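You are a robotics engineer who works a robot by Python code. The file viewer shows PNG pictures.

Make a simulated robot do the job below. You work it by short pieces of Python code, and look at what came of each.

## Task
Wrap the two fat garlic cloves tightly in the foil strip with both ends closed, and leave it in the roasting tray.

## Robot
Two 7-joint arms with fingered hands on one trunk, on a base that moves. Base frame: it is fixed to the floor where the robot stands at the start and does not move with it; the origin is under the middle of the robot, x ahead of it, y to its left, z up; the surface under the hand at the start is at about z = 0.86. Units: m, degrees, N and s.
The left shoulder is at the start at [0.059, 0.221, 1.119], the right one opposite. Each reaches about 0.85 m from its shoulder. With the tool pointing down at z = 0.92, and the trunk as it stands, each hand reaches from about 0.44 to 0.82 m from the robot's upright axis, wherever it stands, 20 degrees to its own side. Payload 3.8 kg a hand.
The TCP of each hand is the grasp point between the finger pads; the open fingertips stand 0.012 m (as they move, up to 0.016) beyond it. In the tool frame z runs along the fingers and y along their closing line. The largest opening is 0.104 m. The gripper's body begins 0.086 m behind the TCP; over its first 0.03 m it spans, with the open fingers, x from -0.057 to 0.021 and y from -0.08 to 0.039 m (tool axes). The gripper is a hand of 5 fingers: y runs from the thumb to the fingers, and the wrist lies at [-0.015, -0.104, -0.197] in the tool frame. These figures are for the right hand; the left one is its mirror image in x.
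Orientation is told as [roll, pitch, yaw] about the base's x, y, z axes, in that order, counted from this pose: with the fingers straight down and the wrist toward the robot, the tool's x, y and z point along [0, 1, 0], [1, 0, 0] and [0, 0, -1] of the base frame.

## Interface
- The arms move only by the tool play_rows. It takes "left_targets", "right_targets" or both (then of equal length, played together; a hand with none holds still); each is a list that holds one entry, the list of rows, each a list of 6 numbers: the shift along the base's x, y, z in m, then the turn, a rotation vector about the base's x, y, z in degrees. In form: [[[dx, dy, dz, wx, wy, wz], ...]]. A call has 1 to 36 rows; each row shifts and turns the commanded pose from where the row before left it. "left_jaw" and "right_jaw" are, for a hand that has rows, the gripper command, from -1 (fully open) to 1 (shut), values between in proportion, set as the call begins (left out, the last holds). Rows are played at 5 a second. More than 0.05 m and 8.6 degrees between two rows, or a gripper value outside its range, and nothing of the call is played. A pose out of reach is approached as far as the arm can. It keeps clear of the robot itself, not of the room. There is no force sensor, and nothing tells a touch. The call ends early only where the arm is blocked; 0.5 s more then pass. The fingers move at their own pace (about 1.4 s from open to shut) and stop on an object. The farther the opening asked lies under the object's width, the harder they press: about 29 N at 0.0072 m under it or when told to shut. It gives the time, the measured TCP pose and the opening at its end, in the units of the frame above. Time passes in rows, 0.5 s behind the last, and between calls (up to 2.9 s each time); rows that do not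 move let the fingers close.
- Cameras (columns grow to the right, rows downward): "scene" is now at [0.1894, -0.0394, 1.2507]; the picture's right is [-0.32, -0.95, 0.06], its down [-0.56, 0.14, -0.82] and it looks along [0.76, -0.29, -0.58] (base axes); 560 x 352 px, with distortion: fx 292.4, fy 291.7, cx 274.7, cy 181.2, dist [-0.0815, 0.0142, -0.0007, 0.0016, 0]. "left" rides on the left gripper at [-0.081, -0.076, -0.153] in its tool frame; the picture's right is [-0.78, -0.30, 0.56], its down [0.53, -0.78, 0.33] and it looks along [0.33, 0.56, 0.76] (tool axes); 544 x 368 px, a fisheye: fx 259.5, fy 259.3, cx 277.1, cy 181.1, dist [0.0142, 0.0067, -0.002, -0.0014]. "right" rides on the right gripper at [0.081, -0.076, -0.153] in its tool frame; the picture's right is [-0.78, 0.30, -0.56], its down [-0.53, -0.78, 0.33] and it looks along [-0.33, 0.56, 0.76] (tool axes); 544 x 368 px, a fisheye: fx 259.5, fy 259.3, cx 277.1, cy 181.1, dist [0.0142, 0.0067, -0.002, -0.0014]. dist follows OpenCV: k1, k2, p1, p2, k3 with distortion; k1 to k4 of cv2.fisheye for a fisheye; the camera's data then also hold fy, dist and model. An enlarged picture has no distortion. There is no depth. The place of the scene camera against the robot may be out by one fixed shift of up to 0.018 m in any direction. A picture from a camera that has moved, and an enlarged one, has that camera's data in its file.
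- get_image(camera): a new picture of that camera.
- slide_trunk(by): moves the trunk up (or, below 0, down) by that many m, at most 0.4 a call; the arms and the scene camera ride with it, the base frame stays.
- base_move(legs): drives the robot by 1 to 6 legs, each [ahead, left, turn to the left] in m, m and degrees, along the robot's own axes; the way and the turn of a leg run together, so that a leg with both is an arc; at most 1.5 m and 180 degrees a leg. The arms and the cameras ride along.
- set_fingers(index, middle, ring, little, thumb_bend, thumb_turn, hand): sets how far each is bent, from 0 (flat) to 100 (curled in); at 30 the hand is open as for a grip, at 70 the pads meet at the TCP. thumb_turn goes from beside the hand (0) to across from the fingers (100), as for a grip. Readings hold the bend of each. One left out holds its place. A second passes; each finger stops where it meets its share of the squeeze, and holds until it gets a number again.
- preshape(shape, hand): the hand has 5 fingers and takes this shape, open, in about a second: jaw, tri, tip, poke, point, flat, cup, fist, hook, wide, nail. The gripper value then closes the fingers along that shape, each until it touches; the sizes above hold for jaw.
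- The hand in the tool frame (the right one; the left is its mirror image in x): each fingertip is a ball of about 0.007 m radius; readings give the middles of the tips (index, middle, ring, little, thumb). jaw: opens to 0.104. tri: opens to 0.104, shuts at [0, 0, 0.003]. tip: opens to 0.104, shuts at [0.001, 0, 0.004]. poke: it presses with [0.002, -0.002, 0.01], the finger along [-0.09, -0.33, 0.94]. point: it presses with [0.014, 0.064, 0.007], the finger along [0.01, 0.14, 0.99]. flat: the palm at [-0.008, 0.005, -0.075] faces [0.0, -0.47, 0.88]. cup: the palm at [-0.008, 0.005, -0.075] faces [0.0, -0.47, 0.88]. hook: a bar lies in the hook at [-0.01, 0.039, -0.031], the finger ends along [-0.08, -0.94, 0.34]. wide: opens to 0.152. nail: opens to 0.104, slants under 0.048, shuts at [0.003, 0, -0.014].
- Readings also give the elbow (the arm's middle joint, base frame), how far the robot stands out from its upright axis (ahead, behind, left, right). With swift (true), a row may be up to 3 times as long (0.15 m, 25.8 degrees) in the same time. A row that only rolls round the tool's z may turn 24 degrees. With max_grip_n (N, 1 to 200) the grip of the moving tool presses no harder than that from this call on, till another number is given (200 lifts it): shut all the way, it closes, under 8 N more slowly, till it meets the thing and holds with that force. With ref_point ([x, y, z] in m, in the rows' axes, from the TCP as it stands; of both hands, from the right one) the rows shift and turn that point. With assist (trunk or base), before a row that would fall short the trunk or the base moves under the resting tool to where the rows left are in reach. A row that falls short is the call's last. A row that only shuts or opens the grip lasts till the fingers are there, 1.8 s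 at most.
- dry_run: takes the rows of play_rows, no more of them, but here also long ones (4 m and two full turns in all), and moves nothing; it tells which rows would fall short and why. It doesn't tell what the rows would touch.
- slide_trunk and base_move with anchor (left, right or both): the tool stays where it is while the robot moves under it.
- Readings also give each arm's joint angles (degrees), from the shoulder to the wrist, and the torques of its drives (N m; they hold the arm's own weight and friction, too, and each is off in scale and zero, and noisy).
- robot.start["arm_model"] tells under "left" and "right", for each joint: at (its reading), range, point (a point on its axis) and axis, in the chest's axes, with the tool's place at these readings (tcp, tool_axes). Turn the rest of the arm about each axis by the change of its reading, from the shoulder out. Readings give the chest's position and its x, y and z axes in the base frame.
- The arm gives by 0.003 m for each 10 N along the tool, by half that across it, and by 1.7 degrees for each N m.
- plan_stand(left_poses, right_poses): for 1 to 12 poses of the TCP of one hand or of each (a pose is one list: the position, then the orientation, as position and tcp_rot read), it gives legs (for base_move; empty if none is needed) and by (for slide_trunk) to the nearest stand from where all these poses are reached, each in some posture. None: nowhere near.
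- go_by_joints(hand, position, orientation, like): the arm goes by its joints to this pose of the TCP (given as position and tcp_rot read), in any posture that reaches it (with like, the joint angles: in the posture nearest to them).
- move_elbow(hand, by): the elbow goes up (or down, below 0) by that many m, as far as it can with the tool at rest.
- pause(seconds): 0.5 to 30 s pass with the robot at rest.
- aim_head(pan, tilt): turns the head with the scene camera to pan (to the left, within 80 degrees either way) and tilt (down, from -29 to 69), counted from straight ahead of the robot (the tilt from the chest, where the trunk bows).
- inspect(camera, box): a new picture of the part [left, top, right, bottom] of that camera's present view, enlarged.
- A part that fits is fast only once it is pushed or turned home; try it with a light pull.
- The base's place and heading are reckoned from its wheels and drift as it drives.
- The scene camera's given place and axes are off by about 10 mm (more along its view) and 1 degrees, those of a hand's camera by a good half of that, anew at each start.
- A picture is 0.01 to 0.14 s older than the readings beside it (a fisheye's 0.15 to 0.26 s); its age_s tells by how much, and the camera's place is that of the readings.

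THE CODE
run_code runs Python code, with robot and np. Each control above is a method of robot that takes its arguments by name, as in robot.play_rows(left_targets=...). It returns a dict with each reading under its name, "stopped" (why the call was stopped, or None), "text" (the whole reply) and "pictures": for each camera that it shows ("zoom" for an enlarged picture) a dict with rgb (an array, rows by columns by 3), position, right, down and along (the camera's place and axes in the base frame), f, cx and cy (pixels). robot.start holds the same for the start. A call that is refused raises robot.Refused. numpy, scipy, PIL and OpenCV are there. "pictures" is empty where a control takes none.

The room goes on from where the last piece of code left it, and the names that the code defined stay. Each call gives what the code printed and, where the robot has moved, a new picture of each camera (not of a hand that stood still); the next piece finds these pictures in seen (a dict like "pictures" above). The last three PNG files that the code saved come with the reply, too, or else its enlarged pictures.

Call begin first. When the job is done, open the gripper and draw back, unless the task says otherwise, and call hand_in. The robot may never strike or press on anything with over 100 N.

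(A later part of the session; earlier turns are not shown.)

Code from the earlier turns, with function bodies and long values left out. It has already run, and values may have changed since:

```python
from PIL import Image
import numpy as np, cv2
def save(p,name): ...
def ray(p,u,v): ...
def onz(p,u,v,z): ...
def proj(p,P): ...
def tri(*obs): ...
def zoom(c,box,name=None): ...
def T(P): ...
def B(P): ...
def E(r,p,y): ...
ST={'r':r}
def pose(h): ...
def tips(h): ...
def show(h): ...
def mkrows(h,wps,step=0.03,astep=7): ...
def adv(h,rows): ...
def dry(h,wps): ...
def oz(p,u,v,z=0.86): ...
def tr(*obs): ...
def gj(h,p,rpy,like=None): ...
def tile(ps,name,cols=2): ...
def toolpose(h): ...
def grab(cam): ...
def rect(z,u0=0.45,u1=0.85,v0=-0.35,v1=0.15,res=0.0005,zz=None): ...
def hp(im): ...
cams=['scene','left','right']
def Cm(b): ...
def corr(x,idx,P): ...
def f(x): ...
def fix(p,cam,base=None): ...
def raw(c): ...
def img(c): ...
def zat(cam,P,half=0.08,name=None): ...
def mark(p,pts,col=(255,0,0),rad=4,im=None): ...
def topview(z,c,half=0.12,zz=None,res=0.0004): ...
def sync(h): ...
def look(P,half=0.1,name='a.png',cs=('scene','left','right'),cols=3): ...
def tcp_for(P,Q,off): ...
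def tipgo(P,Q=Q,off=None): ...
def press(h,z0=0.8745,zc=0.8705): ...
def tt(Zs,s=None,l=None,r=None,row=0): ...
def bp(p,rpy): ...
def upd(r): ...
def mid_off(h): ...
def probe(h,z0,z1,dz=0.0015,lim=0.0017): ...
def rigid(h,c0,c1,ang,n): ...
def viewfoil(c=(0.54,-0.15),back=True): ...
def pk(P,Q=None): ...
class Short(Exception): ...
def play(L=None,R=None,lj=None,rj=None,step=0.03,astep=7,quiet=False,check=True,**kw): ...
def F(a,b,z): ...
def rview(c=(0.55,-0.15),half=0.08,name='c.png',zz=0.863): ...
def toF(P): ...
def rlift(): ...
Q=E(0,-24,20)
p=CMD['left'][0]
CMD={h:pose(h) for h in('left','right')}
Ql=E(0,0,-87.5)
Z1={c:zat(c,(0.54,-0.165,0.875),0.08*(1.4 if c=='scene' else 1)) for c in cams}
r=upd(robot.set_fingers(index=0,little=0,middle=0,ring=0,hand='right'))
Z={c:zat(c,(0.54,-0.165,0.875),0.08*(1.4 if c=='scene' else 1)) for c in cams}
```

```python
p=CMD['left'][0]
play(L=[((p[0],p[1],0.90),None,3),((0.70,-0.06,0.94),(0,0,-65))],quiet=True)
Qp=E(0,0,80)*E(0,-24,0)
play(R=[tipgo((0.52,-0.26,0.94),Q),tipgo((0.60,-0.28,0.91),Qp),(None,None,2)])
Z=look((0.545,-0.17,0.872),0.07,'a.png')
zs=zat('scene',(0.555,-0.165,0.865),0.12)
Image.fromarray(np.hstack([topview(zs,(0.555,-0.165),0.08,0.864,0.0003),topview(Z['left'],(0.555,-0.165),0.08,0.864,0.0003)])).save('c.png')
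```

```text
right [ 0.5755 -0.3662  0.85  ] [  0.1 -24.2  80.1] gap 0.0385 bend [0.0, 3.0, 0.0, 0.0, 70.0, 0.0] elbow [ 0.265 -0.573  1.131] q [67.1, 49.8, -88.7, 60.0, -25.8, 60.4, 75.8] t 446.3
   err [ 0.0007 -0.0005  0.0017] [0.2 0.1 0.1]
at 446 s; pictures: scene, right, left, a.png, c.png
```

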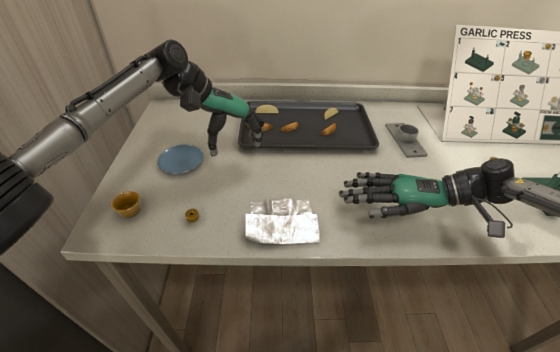

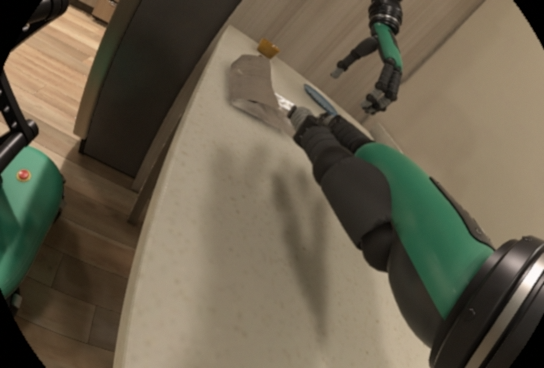

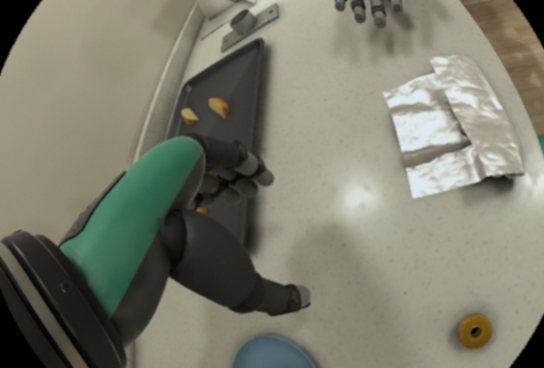

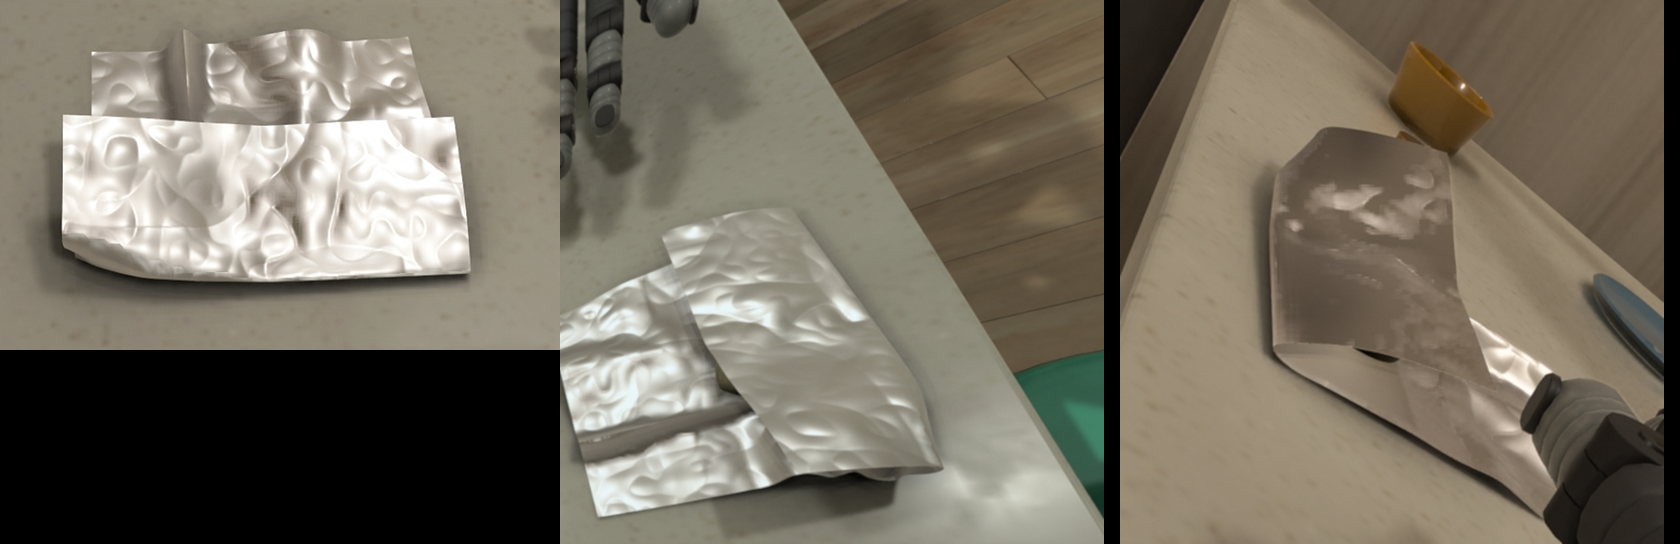

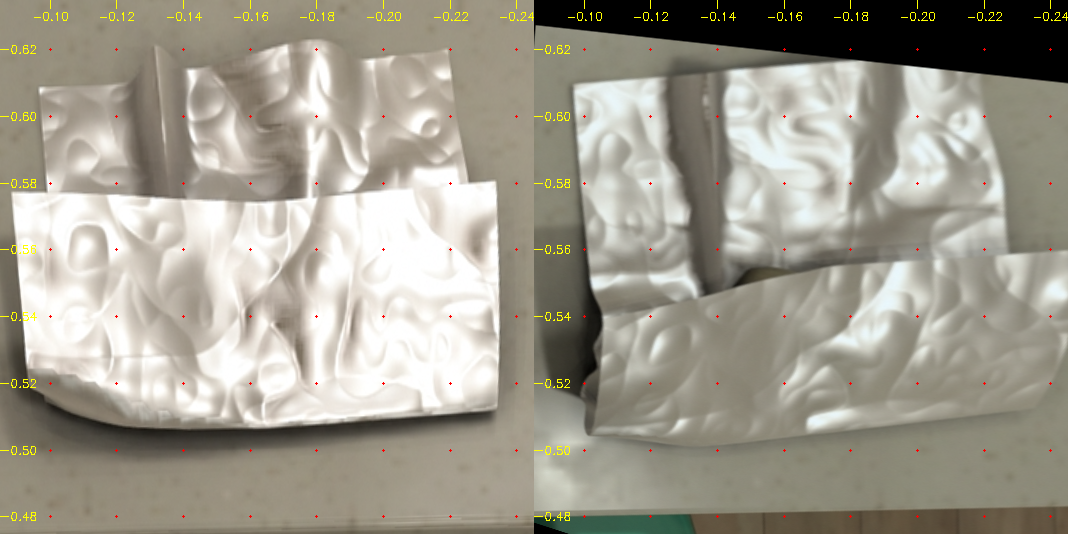

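```python
play(R=[tipgo((0.60,-0.36,0.96),E(0,0,60)*E(0,-20,0))],quiet=True)
Ql=E(0,0,-85)
play(L=[((0.60,-0.15,0.94),Ql),((0.533,-0.172,0.92),Ql),(None,None,1),((0.533,-0.172,0.88),Ql,8),(None,None,1)],lj=-0.33)
probe('left',0.876,0.8715,dz=0.0015,lim=0.003)
print(tips('left'))
Z=look((0.54,-0.17,0.872),0.07,'a.png')
```

```text
left [ 0.533  -0.1729  0.881 ] [  0.1   0.1 -85. ] gap 0.0685 bend [44.0, 43.0, 43.0, 43.0, 44.0, 99.0] elbow [0.302 0.166 1.075] q [57.8, 23.2, -63.6, 81.4, 79.0, -64.6, -40.7] t 451.7
   err [-0.     -0.0009  0.001 ] [ 0.1 -0.1 -0. ]
0.876 [-0.0001 -0.0017  0.0017] [0.874  0.8745 0.8771 0.8903 0.8754] [15.2, 0.73, 6.48, 4.15, 0.43, 0.6, 0.0]
0.8745 [0.0005 0.0003 0.0012] [0.872  0.8725 0.8751 0.8883 0.8734] [15.12, -0.08, 6.38, 4.04, 0.43, 0.57, 0.0]
0.873 [ 0.0003 -0.0006 -0.0003] [0.869  0.8696 0.8721 0.8854 0.8704] [14.95, 0.55, 6.31, 4.17, 0.4, 0.61, -0.03]
0.8715 [ 0.0003 -0.0009  0.0011] [0.8689 0.8694 0.872  0.8852 0.8703] [14.84, 0.54, 6.31, 4.02, 0.42, 0.56, 0.0]
[[ 0.5311 -0.2135  0.8689]
 [ 0.5478 -0.2136  0.8694]
 [ 0.5635 -0.2116  0.872 ]
 [ 0.5784 -0.2126  0.8852]
 [ 0.5288 -0.1302  0.8703]]
at 456 s; pictures: scene, right, left, a.png
```

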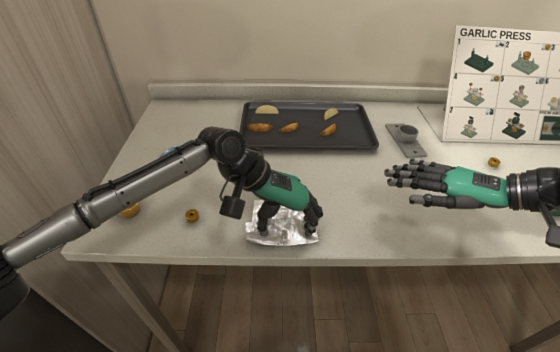

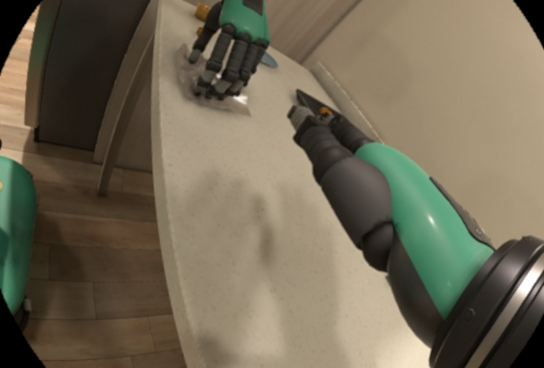

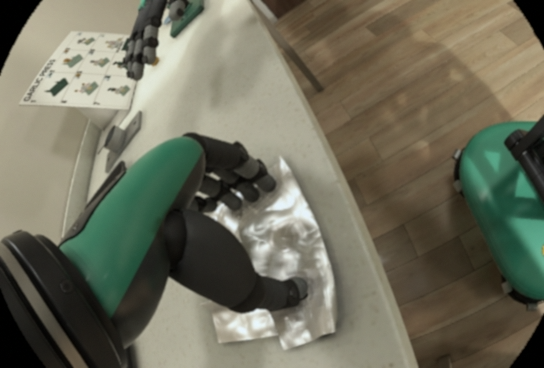

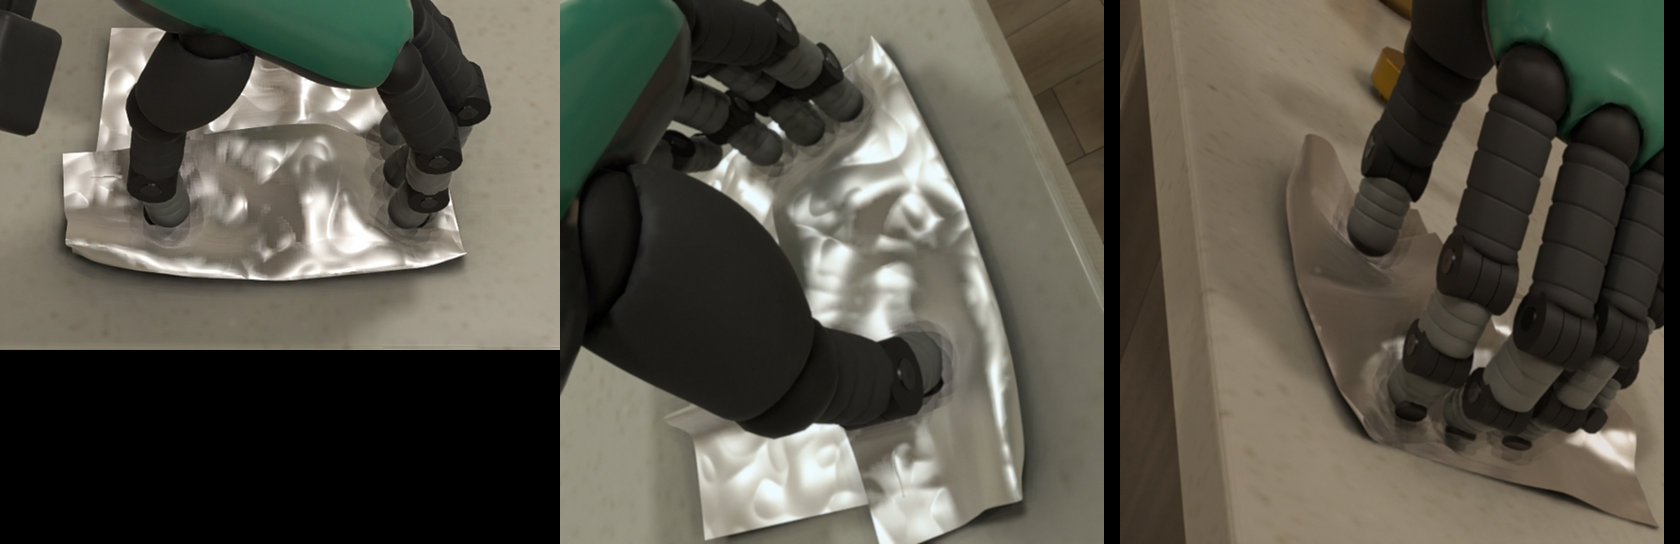

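```python
play(R=[tipgo((0.60,-0.44,0.97),E(0,0,45)*E(0,-20,0))],quiet=True)
p=CMD['left'][0]
play(L=[((p[0],p[1],0.8703),None,1)],quiet=True)
play(L=rigid('left',p,(0.555,-0.165),90,22)+[(None,None,1)])
print(tips('left'))
Z=look((0.555,-0.16,0.872),0.09,'a.png')
```

```text
left [ 0.5546 -0.1659  0.8725] [-0.1 -0.2  5.1] gap 0.0681 bend [44.0, 43.0, 43.0, 43.0, 44.0, 99.0] elbow [0.282 0.118 1.025] q [47.5, 14.3, -62.9, 93.4, 11.2, -86.2, 65.7] t 463.0
   err [-0.0004 -0.0009  0.0022] [-0.1 -0.2  0.1]
[[ 0.5953 -0.168   0.8691]
 [ 0.5953 -0.1513  0.8695]
 [ 0.5941 -0.1342  0.8716]
 [ 0.5942 -0.1206  0.8852]
 [ 0.5118 -0.1693  0.8688]]
at 463 s; pictures: scene, right, left, a.png
```

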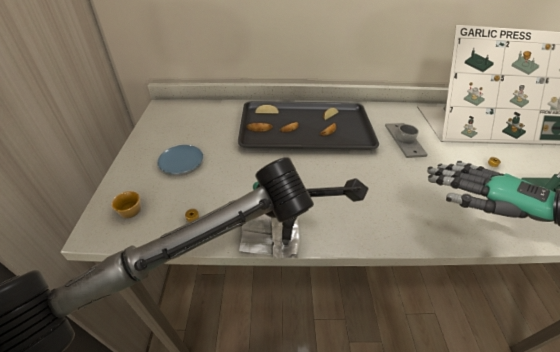

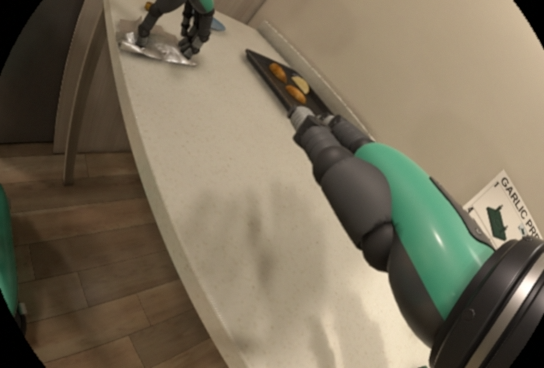

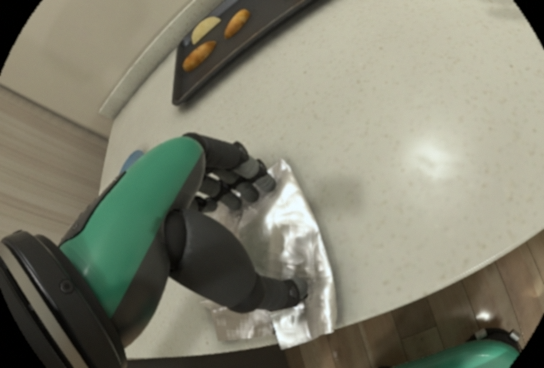

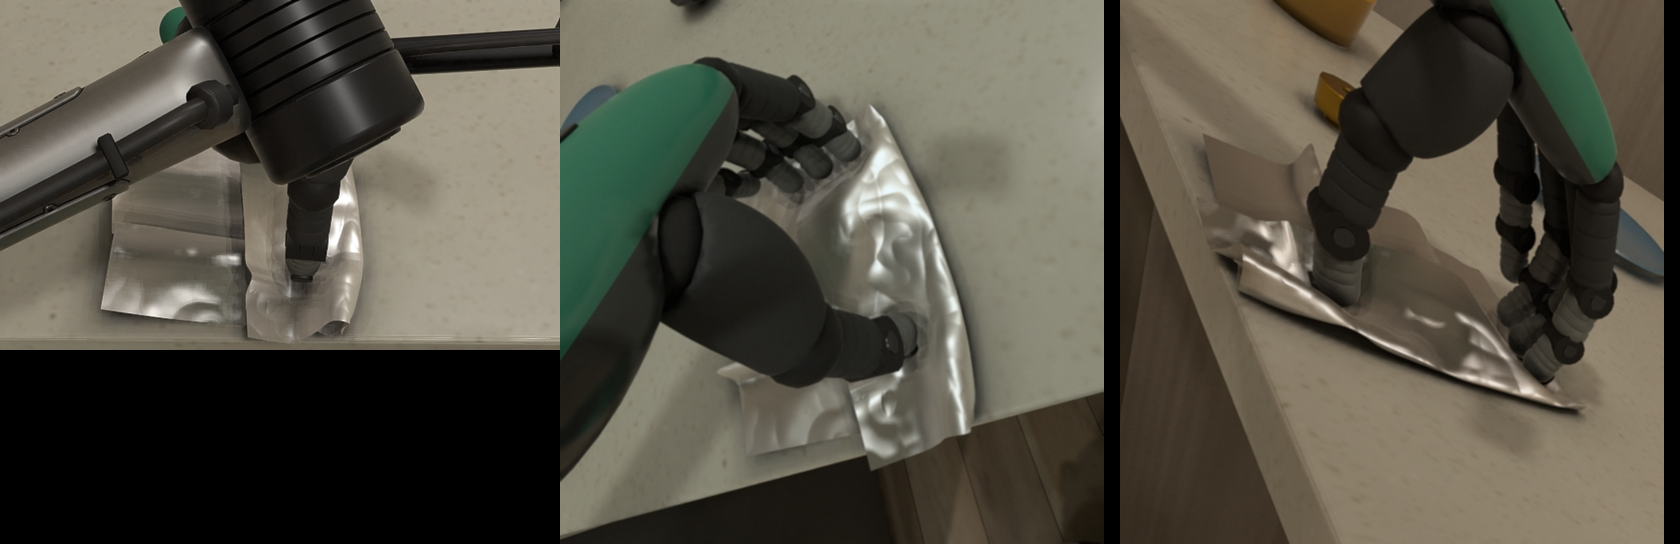

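```python
p=CMD['left'][0]
play(L=rigid('left',p,(0.545,-0.16),87,22),quiet=True)
play(L=[((0.526,-0.16,0.8703),None,5),(None,None,1)])
print(tips('left'))
Z=look((0.51,-0.16,0.872),0.09,'a.png')
```

```text
left [ 0.5267 -0.1618  0.8733] [ 0.1  0.1 91.7] gap 0.0679 bend [44.0, 43.0, 43.0, 43.0, 44.0, 99.0] elbow [0.342 0.007 1.129] q [73.0, -7.3, -87.7, 54.4, 53.3, -115.2, 151.3] t 469.8
   err [ 0.0007 -0.0018  0.003 ] [-0.1  0.1 -0.3]
[[ 0.5312 -0.1213  0.8696]
 [ 0.5145 -0.1203  0.8701]
 [ 0.4974 -0.1205  0.8723]
 [ 0.4839 -0.1195  0.8859]
 [ 0.5275 -0.2047  0.8699]]
at 470 s; pictures: scene, left, a.png
```

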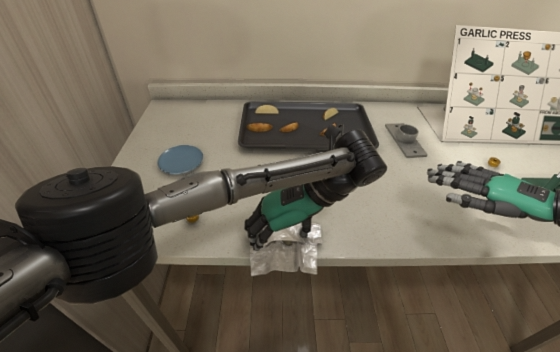

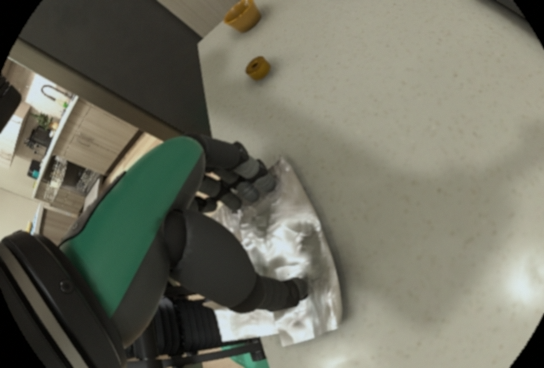

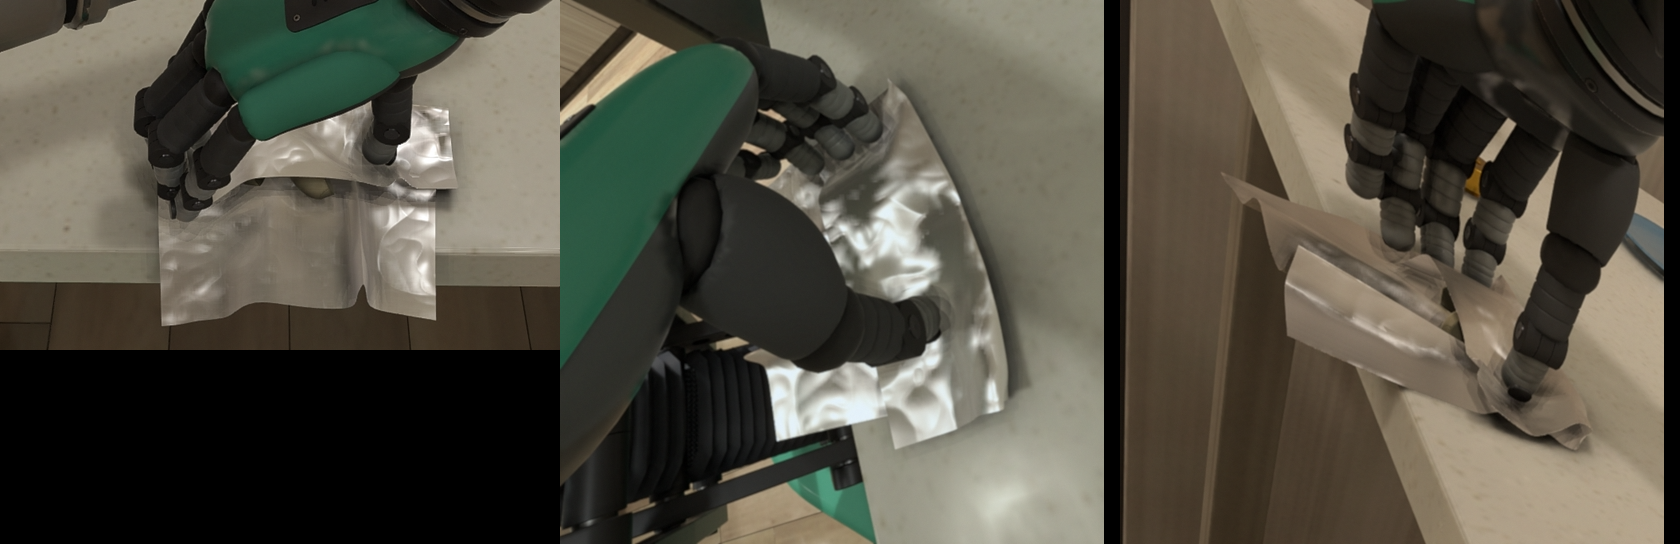

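```python
p=CMD['left'][0]
play(L=[((p[0],p[1],0.895),None,5),((0.56,-0.15,0.93),(0,0,80)),((0.58,-0.12,0.94),(0,0,0)),((0.62,-0.08,0.95),(0,0,-70)),(None,None,2)])
play(R=[tipgo((0.50,-0.33,0.95),Q),(None,None,2)])
Z=look((0.505,-0.165,0.872),0.08,'a.png')
Image.fromarray(np.hstack([topview(Z['scene'],(0.505,-0.165),0.08,0.866,0.0003),topview(Z['left'],(0.505,-0.165),0.08,0.866,0.0003)])).save('c.png')
```

```text
left [ 0.62   -0.0802  0.9507] [  0.1  -0.1 -70.3] gap 0.068 bend [44.0, 43.0, 43.0, 43.0, 44.0, 99.0] elbow [0.327 0.208 1.192] q [86.5, 33.1, -91.5, 72.8, 108.6, -52.1, -39.9] t 476.4
   err [ 0.     -0.0002  0.0007] [-0.1 -0.1 -0.3]
right [ 0.4132 -0.3508  0.8895] [ -0.2 -24.1  20.1] gap 0.0385 bend [0.0, 0.0, 0.0, 0.0, 70.0, 0.0] elbow [ 0.094 -0.663  1.195] q [-3.6, 88.5, -40.0, 139.9, -28.0, -36.0, 97.1] t 479.5
   err [0.     0.0002 0.0012] [-0.1 -0.2  0. ]
at 479 s; pictures: scene, right, left, a.png, c.png
```

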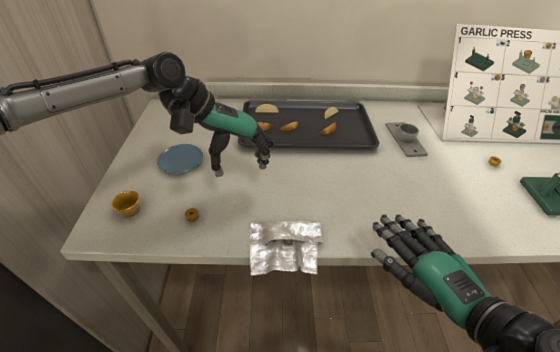

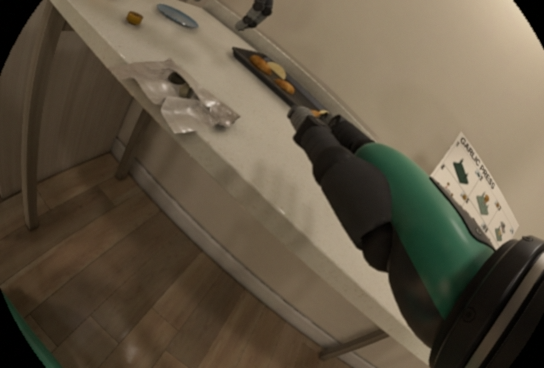

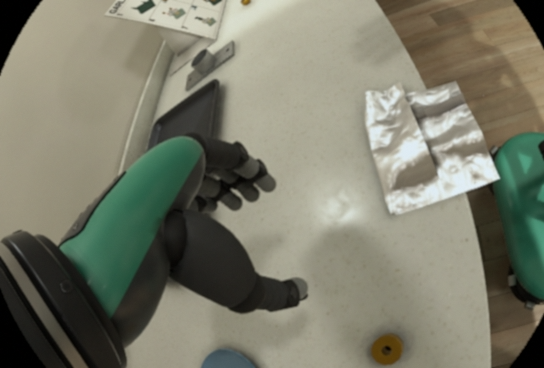

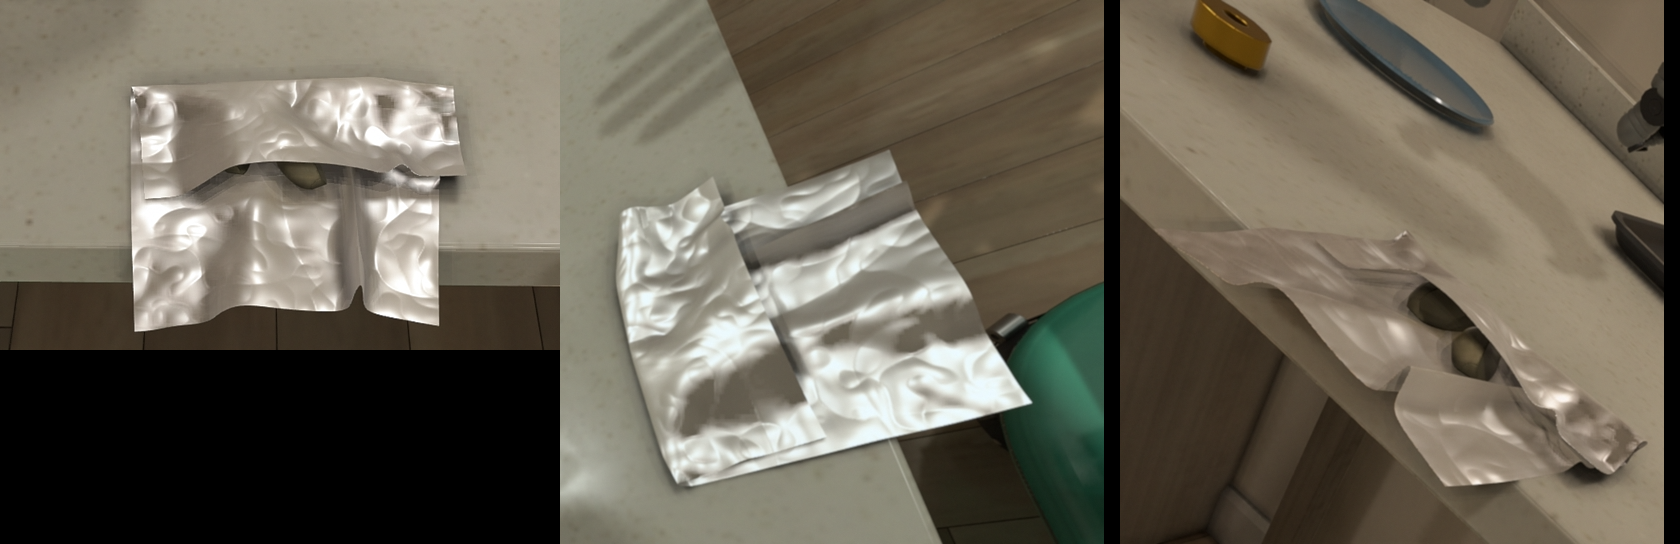

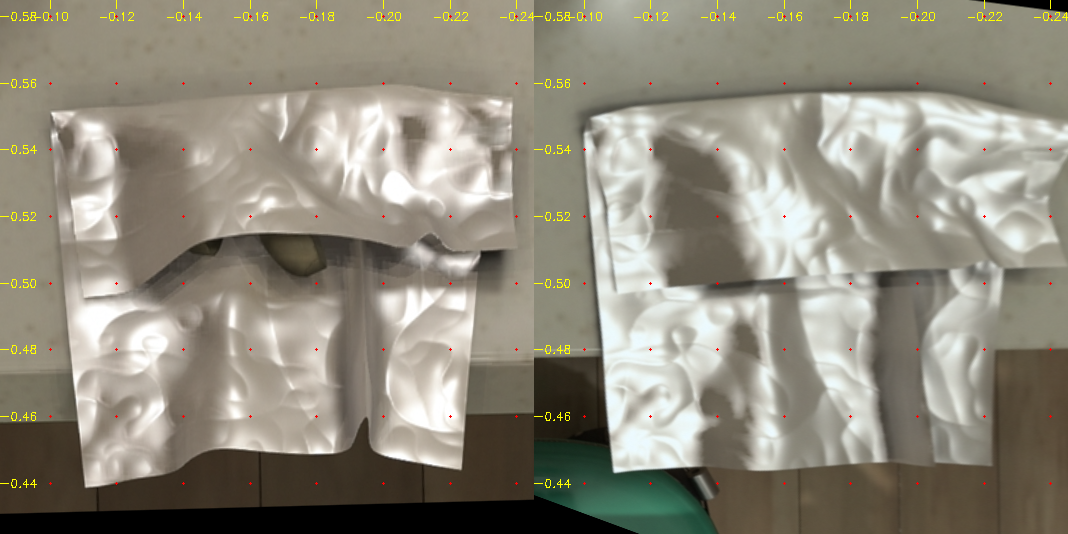

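```python
upd(robot.move_elbow(hand='right',by=-0.12)); show('right')
upd(robot.move_elbow(hand='left',by=-0.10)); show('left')
Ql=E(0,0,-85)
play(L=[((0.53,-0.15,0.93),Ql),((0.5145,-0.161,0.90),Ql),((0.5145,-0.161,0.877),Ql,5),((0.5145,-0.161,0.8705),Ql,3),(None,None,1)],lj=-0.33)
print(tips('left'),ST['r']['left_joint torques'])
Q=E(0,-30,20)
play(R=[tipgo((0.45,-0.30,0.93),Q),tipgo((0.41,-0.24,0.88),Q),tipgo((0.41,-0.17,0.845),Q),tipgo((0.461,-0.155,0.845),Q)+(5,)])
print(tips('right'))
Z=look((0.49,-0.165,0.872),0.08,'a.png')
```

```text
right [ 0.4134 -0.3509  0.8896] [ -0.2 -24.1  20.1] gap 0.0385 bend [0.0, 0.0, 0.0, 0.0, 70.0, 0.0] elbow [-0.015 -0.611  1.076] q [-38.1, 54.2, 2.3, 139.6, 6.3, -29.1, 38.0] t 481.5
left [ 0.6197 -0.0802  0.9506] [ -0.2  -0.2 -70.2] gap 0.068 bend [44.0, 43.0, 43.0, 43.0, 44.0, 99.0] elbow [0.312 0.174 1.09 ] q [60.6, 24.4, -47.7, 72.6, 75.6, -73.9, -39.0] t 483.1
left [ 0.5147 -0.162   0.8728] [ -0.2  -0.1 -85.1] gap 0.068 bend [44.0, 43.0, 43.0, 43.0, 44.0, 99.0] elbow [0.277 0.164 1.042] q [48.8, 23.3, -54.2, 86.7, 72.0, -69.7, -41.1] t 486.5
   err [ 0.0002 -0.001   0.0023] [-0.1  0.2 -0.1]
[[ 0.5124 -0.2027  0.8693]
 [ 0.5291 -0.2027  0.8697]
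 [ 0.5462 -0.2016  0.8718]
 [ 0.5598 -0.2018  0.8853]
 [ 0.5114 -0.1192  0.8692]] [14.05, 0.86, 5.75, 4.8, 0.42, 0.54, 0.0]
right [ 0.381  -0.1739  0.7757] [  0.1 -30.1  20.1] gap 0.0385 bend [0.0, 0.0, 0.0, 0.0, 70.0, 0.0] elbow [-0.061 -0.427  0.969] q [-29.5, 13.5, -28.6, 117.3, -41.6, -18.8, 39.6] t 490.2
   err [ 0.0003 -0.0003  0.0014] [ 0.1 -0.1  0.2]
[[ 0.4435 -0.1383  0.8449]
 [ 0.4617 -0.1548  0.8488]
 [ 0.4597 -0.1799  0.8454]
 [ 0.4454 -0.2099  0.8494]
 [ 0.3908 -0.1285  0.8446]]
at 490 s; pictures: scene, right, left, a.png
```

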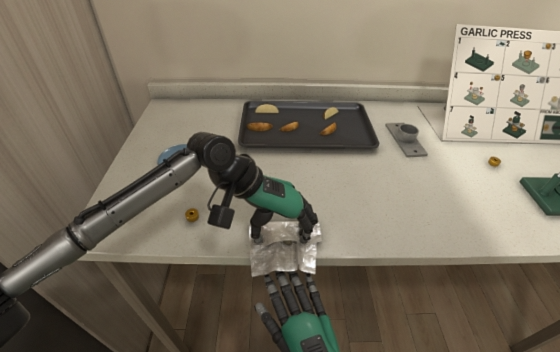

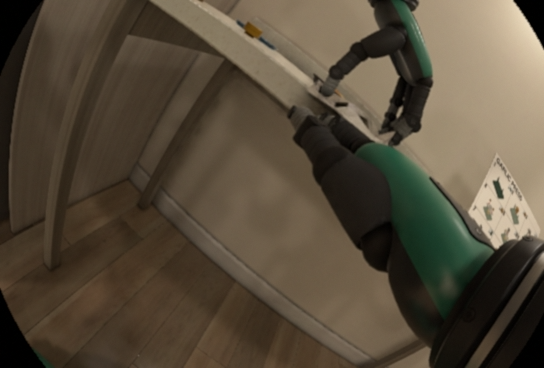

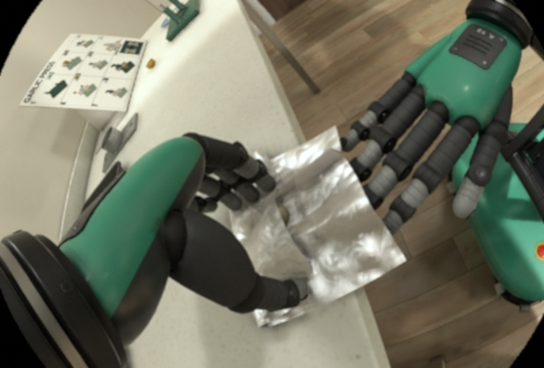

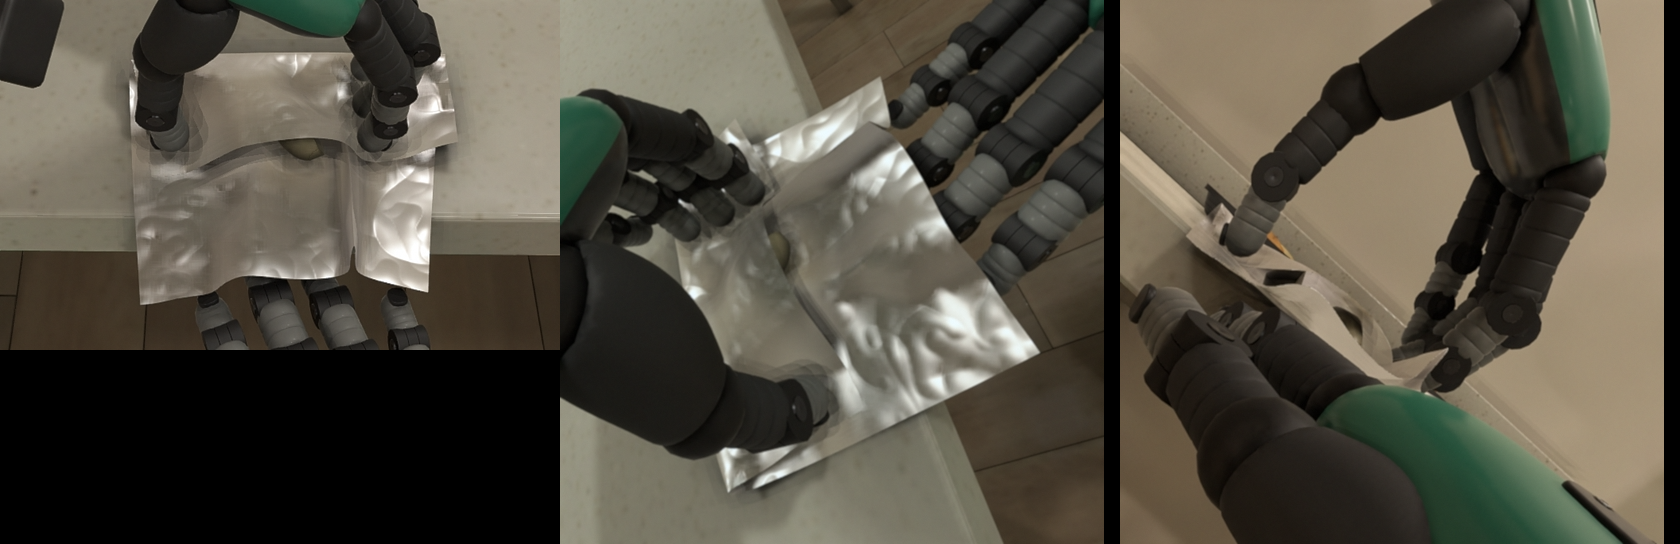

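```python
play(R=[tipgo((0.463,-0.153,0.868),Q),tipgo((0.469,-0.153,0.884),Q),tipgo((0.479,-0.151,0.891),Q),tipgo((0.489,-0.150,0.891),Q),(None,None,1)],step=0.004)
print(tips('right'))
Z=look((0.505,-0.165,0.88),0.08,'a.png')
```

```text
right [ 0.4092 -0.1681  0.8211] [  0.1 -30.1  20.1] gap 0.0385 bend [0.0, 0.0, 0.0, 0.0, 70.0, 0.0] elbow [-0.026 -0.44   0.956] q [-22.4, 17.3, -32.1, 123.0, -32.3, -29.5, 34.9] t 494.2
   err [0.0005 0.0006 0.0008] [ 0.1 -0.1  0.2]
[[ 0.4717 -0.1325  0.8903]
 [ 0.4903 -0.1502  0.8932]
 [ 0.4879 -0.1741  0.8908]
 [ 0.4736 -0.204   0.8948]
 [ 0.419  -0.1227  0.89  ]]
at 494 s; pictures: scene, right, a.png
```

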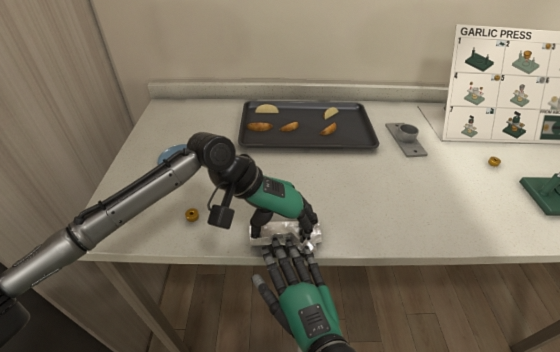

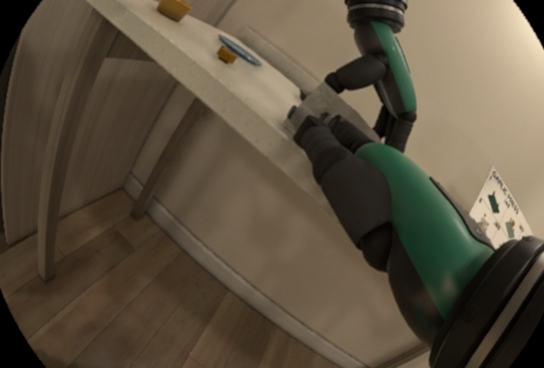

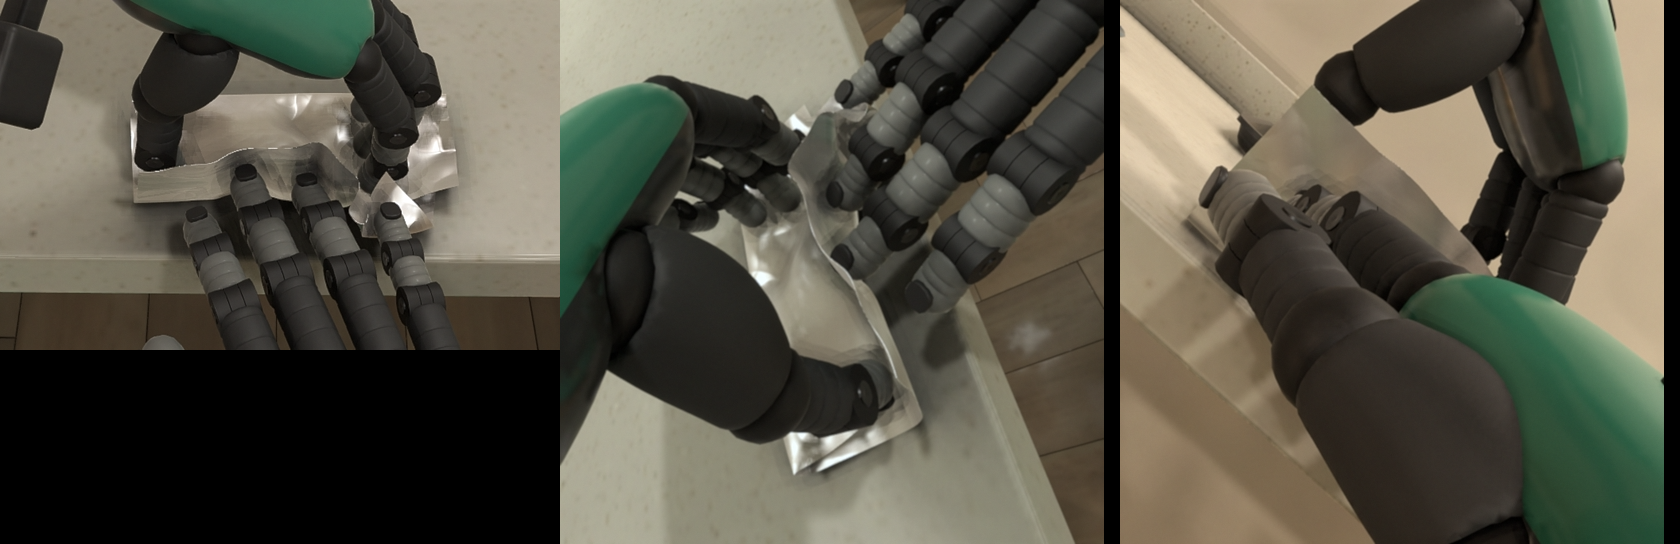

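```python
play(R=[tipgo((0.43,-0.155,0.893),Q)],step=0.008,quiet=True)
play(R=[tipgo((0.43,-0.26,0.90),Q),(None,None,2)])
Z=look((0.505,-0.17,0.88),0.075,'a.png')
```

```text
right [ 0.3507 -0.2809  0.8309] [  0.1 -30.1  20.1] gap 0.0385 bend [0.0, 0.0, 0.0, 0.0, 70.0, 0.0] elbow [-0.092 -0.523  1.04 ] q [-44.7, 32.7, -13.2, 134.8, -30.9, -16.9, 44.8] t 498.2
   err [ 0.001  -0.0022  0.0016] [ 0.1 -0.1  0.2]
at 498 s; pictures: scene, right, a.png
```

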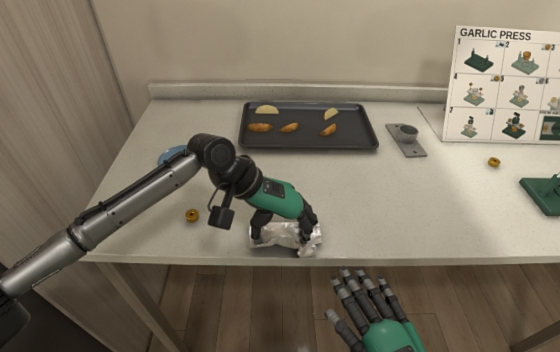

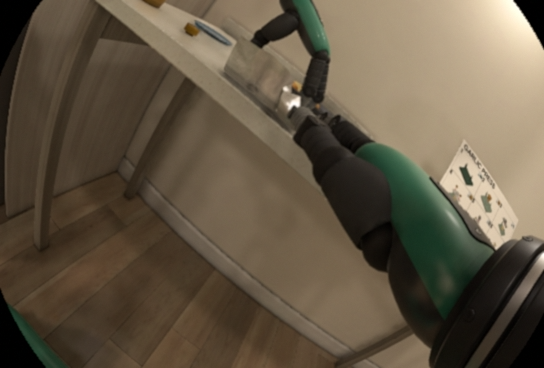

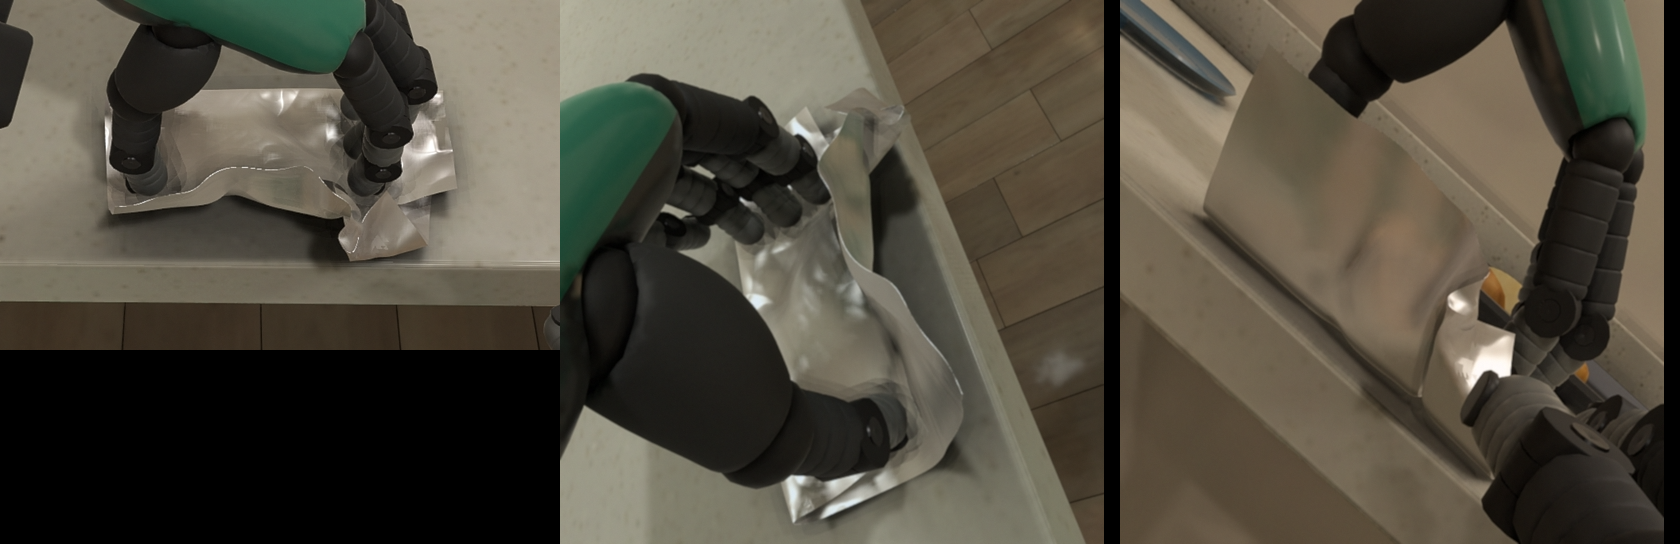

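```python
play(R=[tipgo((0.44,-0.19,0.876),Q),tipgo((0.470,-0.19,0.876),Q)+(5,),tipgo((0.489,-0.19,0.882),Q)+(5,),tipgo((0.455,-0.175,0.884),Q)+(5,)],quiet=True)
Z1={c:zat(c,(0.51,-0.17,0.88),0.075*(1.4 if c=='scene' else 1)) for c in cams}
Ql=E(0,0,-82)
play(L=[((0.517,-0.161,0.888),None,4),((0.551,-0.161,0.888),Ql,4),((0.551,-0.161,0.877),Ql,3),((0.551,-0.161,0.8705),Ql,3),(None,None,1)])
print(tips('left'))
Q=E(0,-26,20)
play(R=[tipgo((0.478,-0.158,0.882),Q),tipgo((0.492,-0.158,0.885),Q),tipgo((0.503,-0.158,0.890),Q),tipgo((0.524,-0.158,0.891),Q),(None,None,1)],step=0.004)
print(tips('right'))
Z={c:zat(c,(0.52,-0.17,0.88),0.075*(1.4 if c=='scene' else 1)) for c in cams}
tile([Z1[c] for c in cams]+[Z[c] for c in cams],'a.png',3)
```

```text
left [ 0.5514 -0.1615  0.8719] [ -0.1  -0.3 -82.1] gap 0.0681 bend [44.0, 43.0, 43.0, 43.0, 44.0, 99.0] elbow [0.292 0.146 1.046] q [51.7, 19.4, -53.3, 77.7, 71.9, -69.0, -43.2] t 505.6
   err [ 0.0004 -0.0005  0.0014] [-0.3  0.1 -0.1]
[[ 0.5513 -0.2023  0.8685]
 [ 0.5681 -0.2019  0.8684]
 [ 0.585  -0.1994  0.8711]
 [ 0.5985 -0.1988  0.8847]
 [ 0.5459 -0.1189  0.8682]]
right [ 0.439  -0.1781  0.83  ] [  0.3 -26.1  19.8] gap 0.0385 bend [0.0, 2.0, 0.0, 0.0, 70.0, 0.0] elbow [ 0.02  -0.462  0.951] q [-12.6, 21.5, -33.8, 122.5, -21.2, -38.8, 32.9] t 510.5
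   err [-0.0003  0.0002  0.0038] [ 0.3 -0.  -0.1]
[[ 0.5061 -0.1414  0.8942]
 [ 0.5224 -0.16    0.8862]
 [ 0.5222 -0.183   0.8944]
 [ 0.5081 -0.2128  0.9   ]
 [ 0.4535 -0.1313  0.8971]]
at 510 s; pictures: scene, right, left, a.png
```

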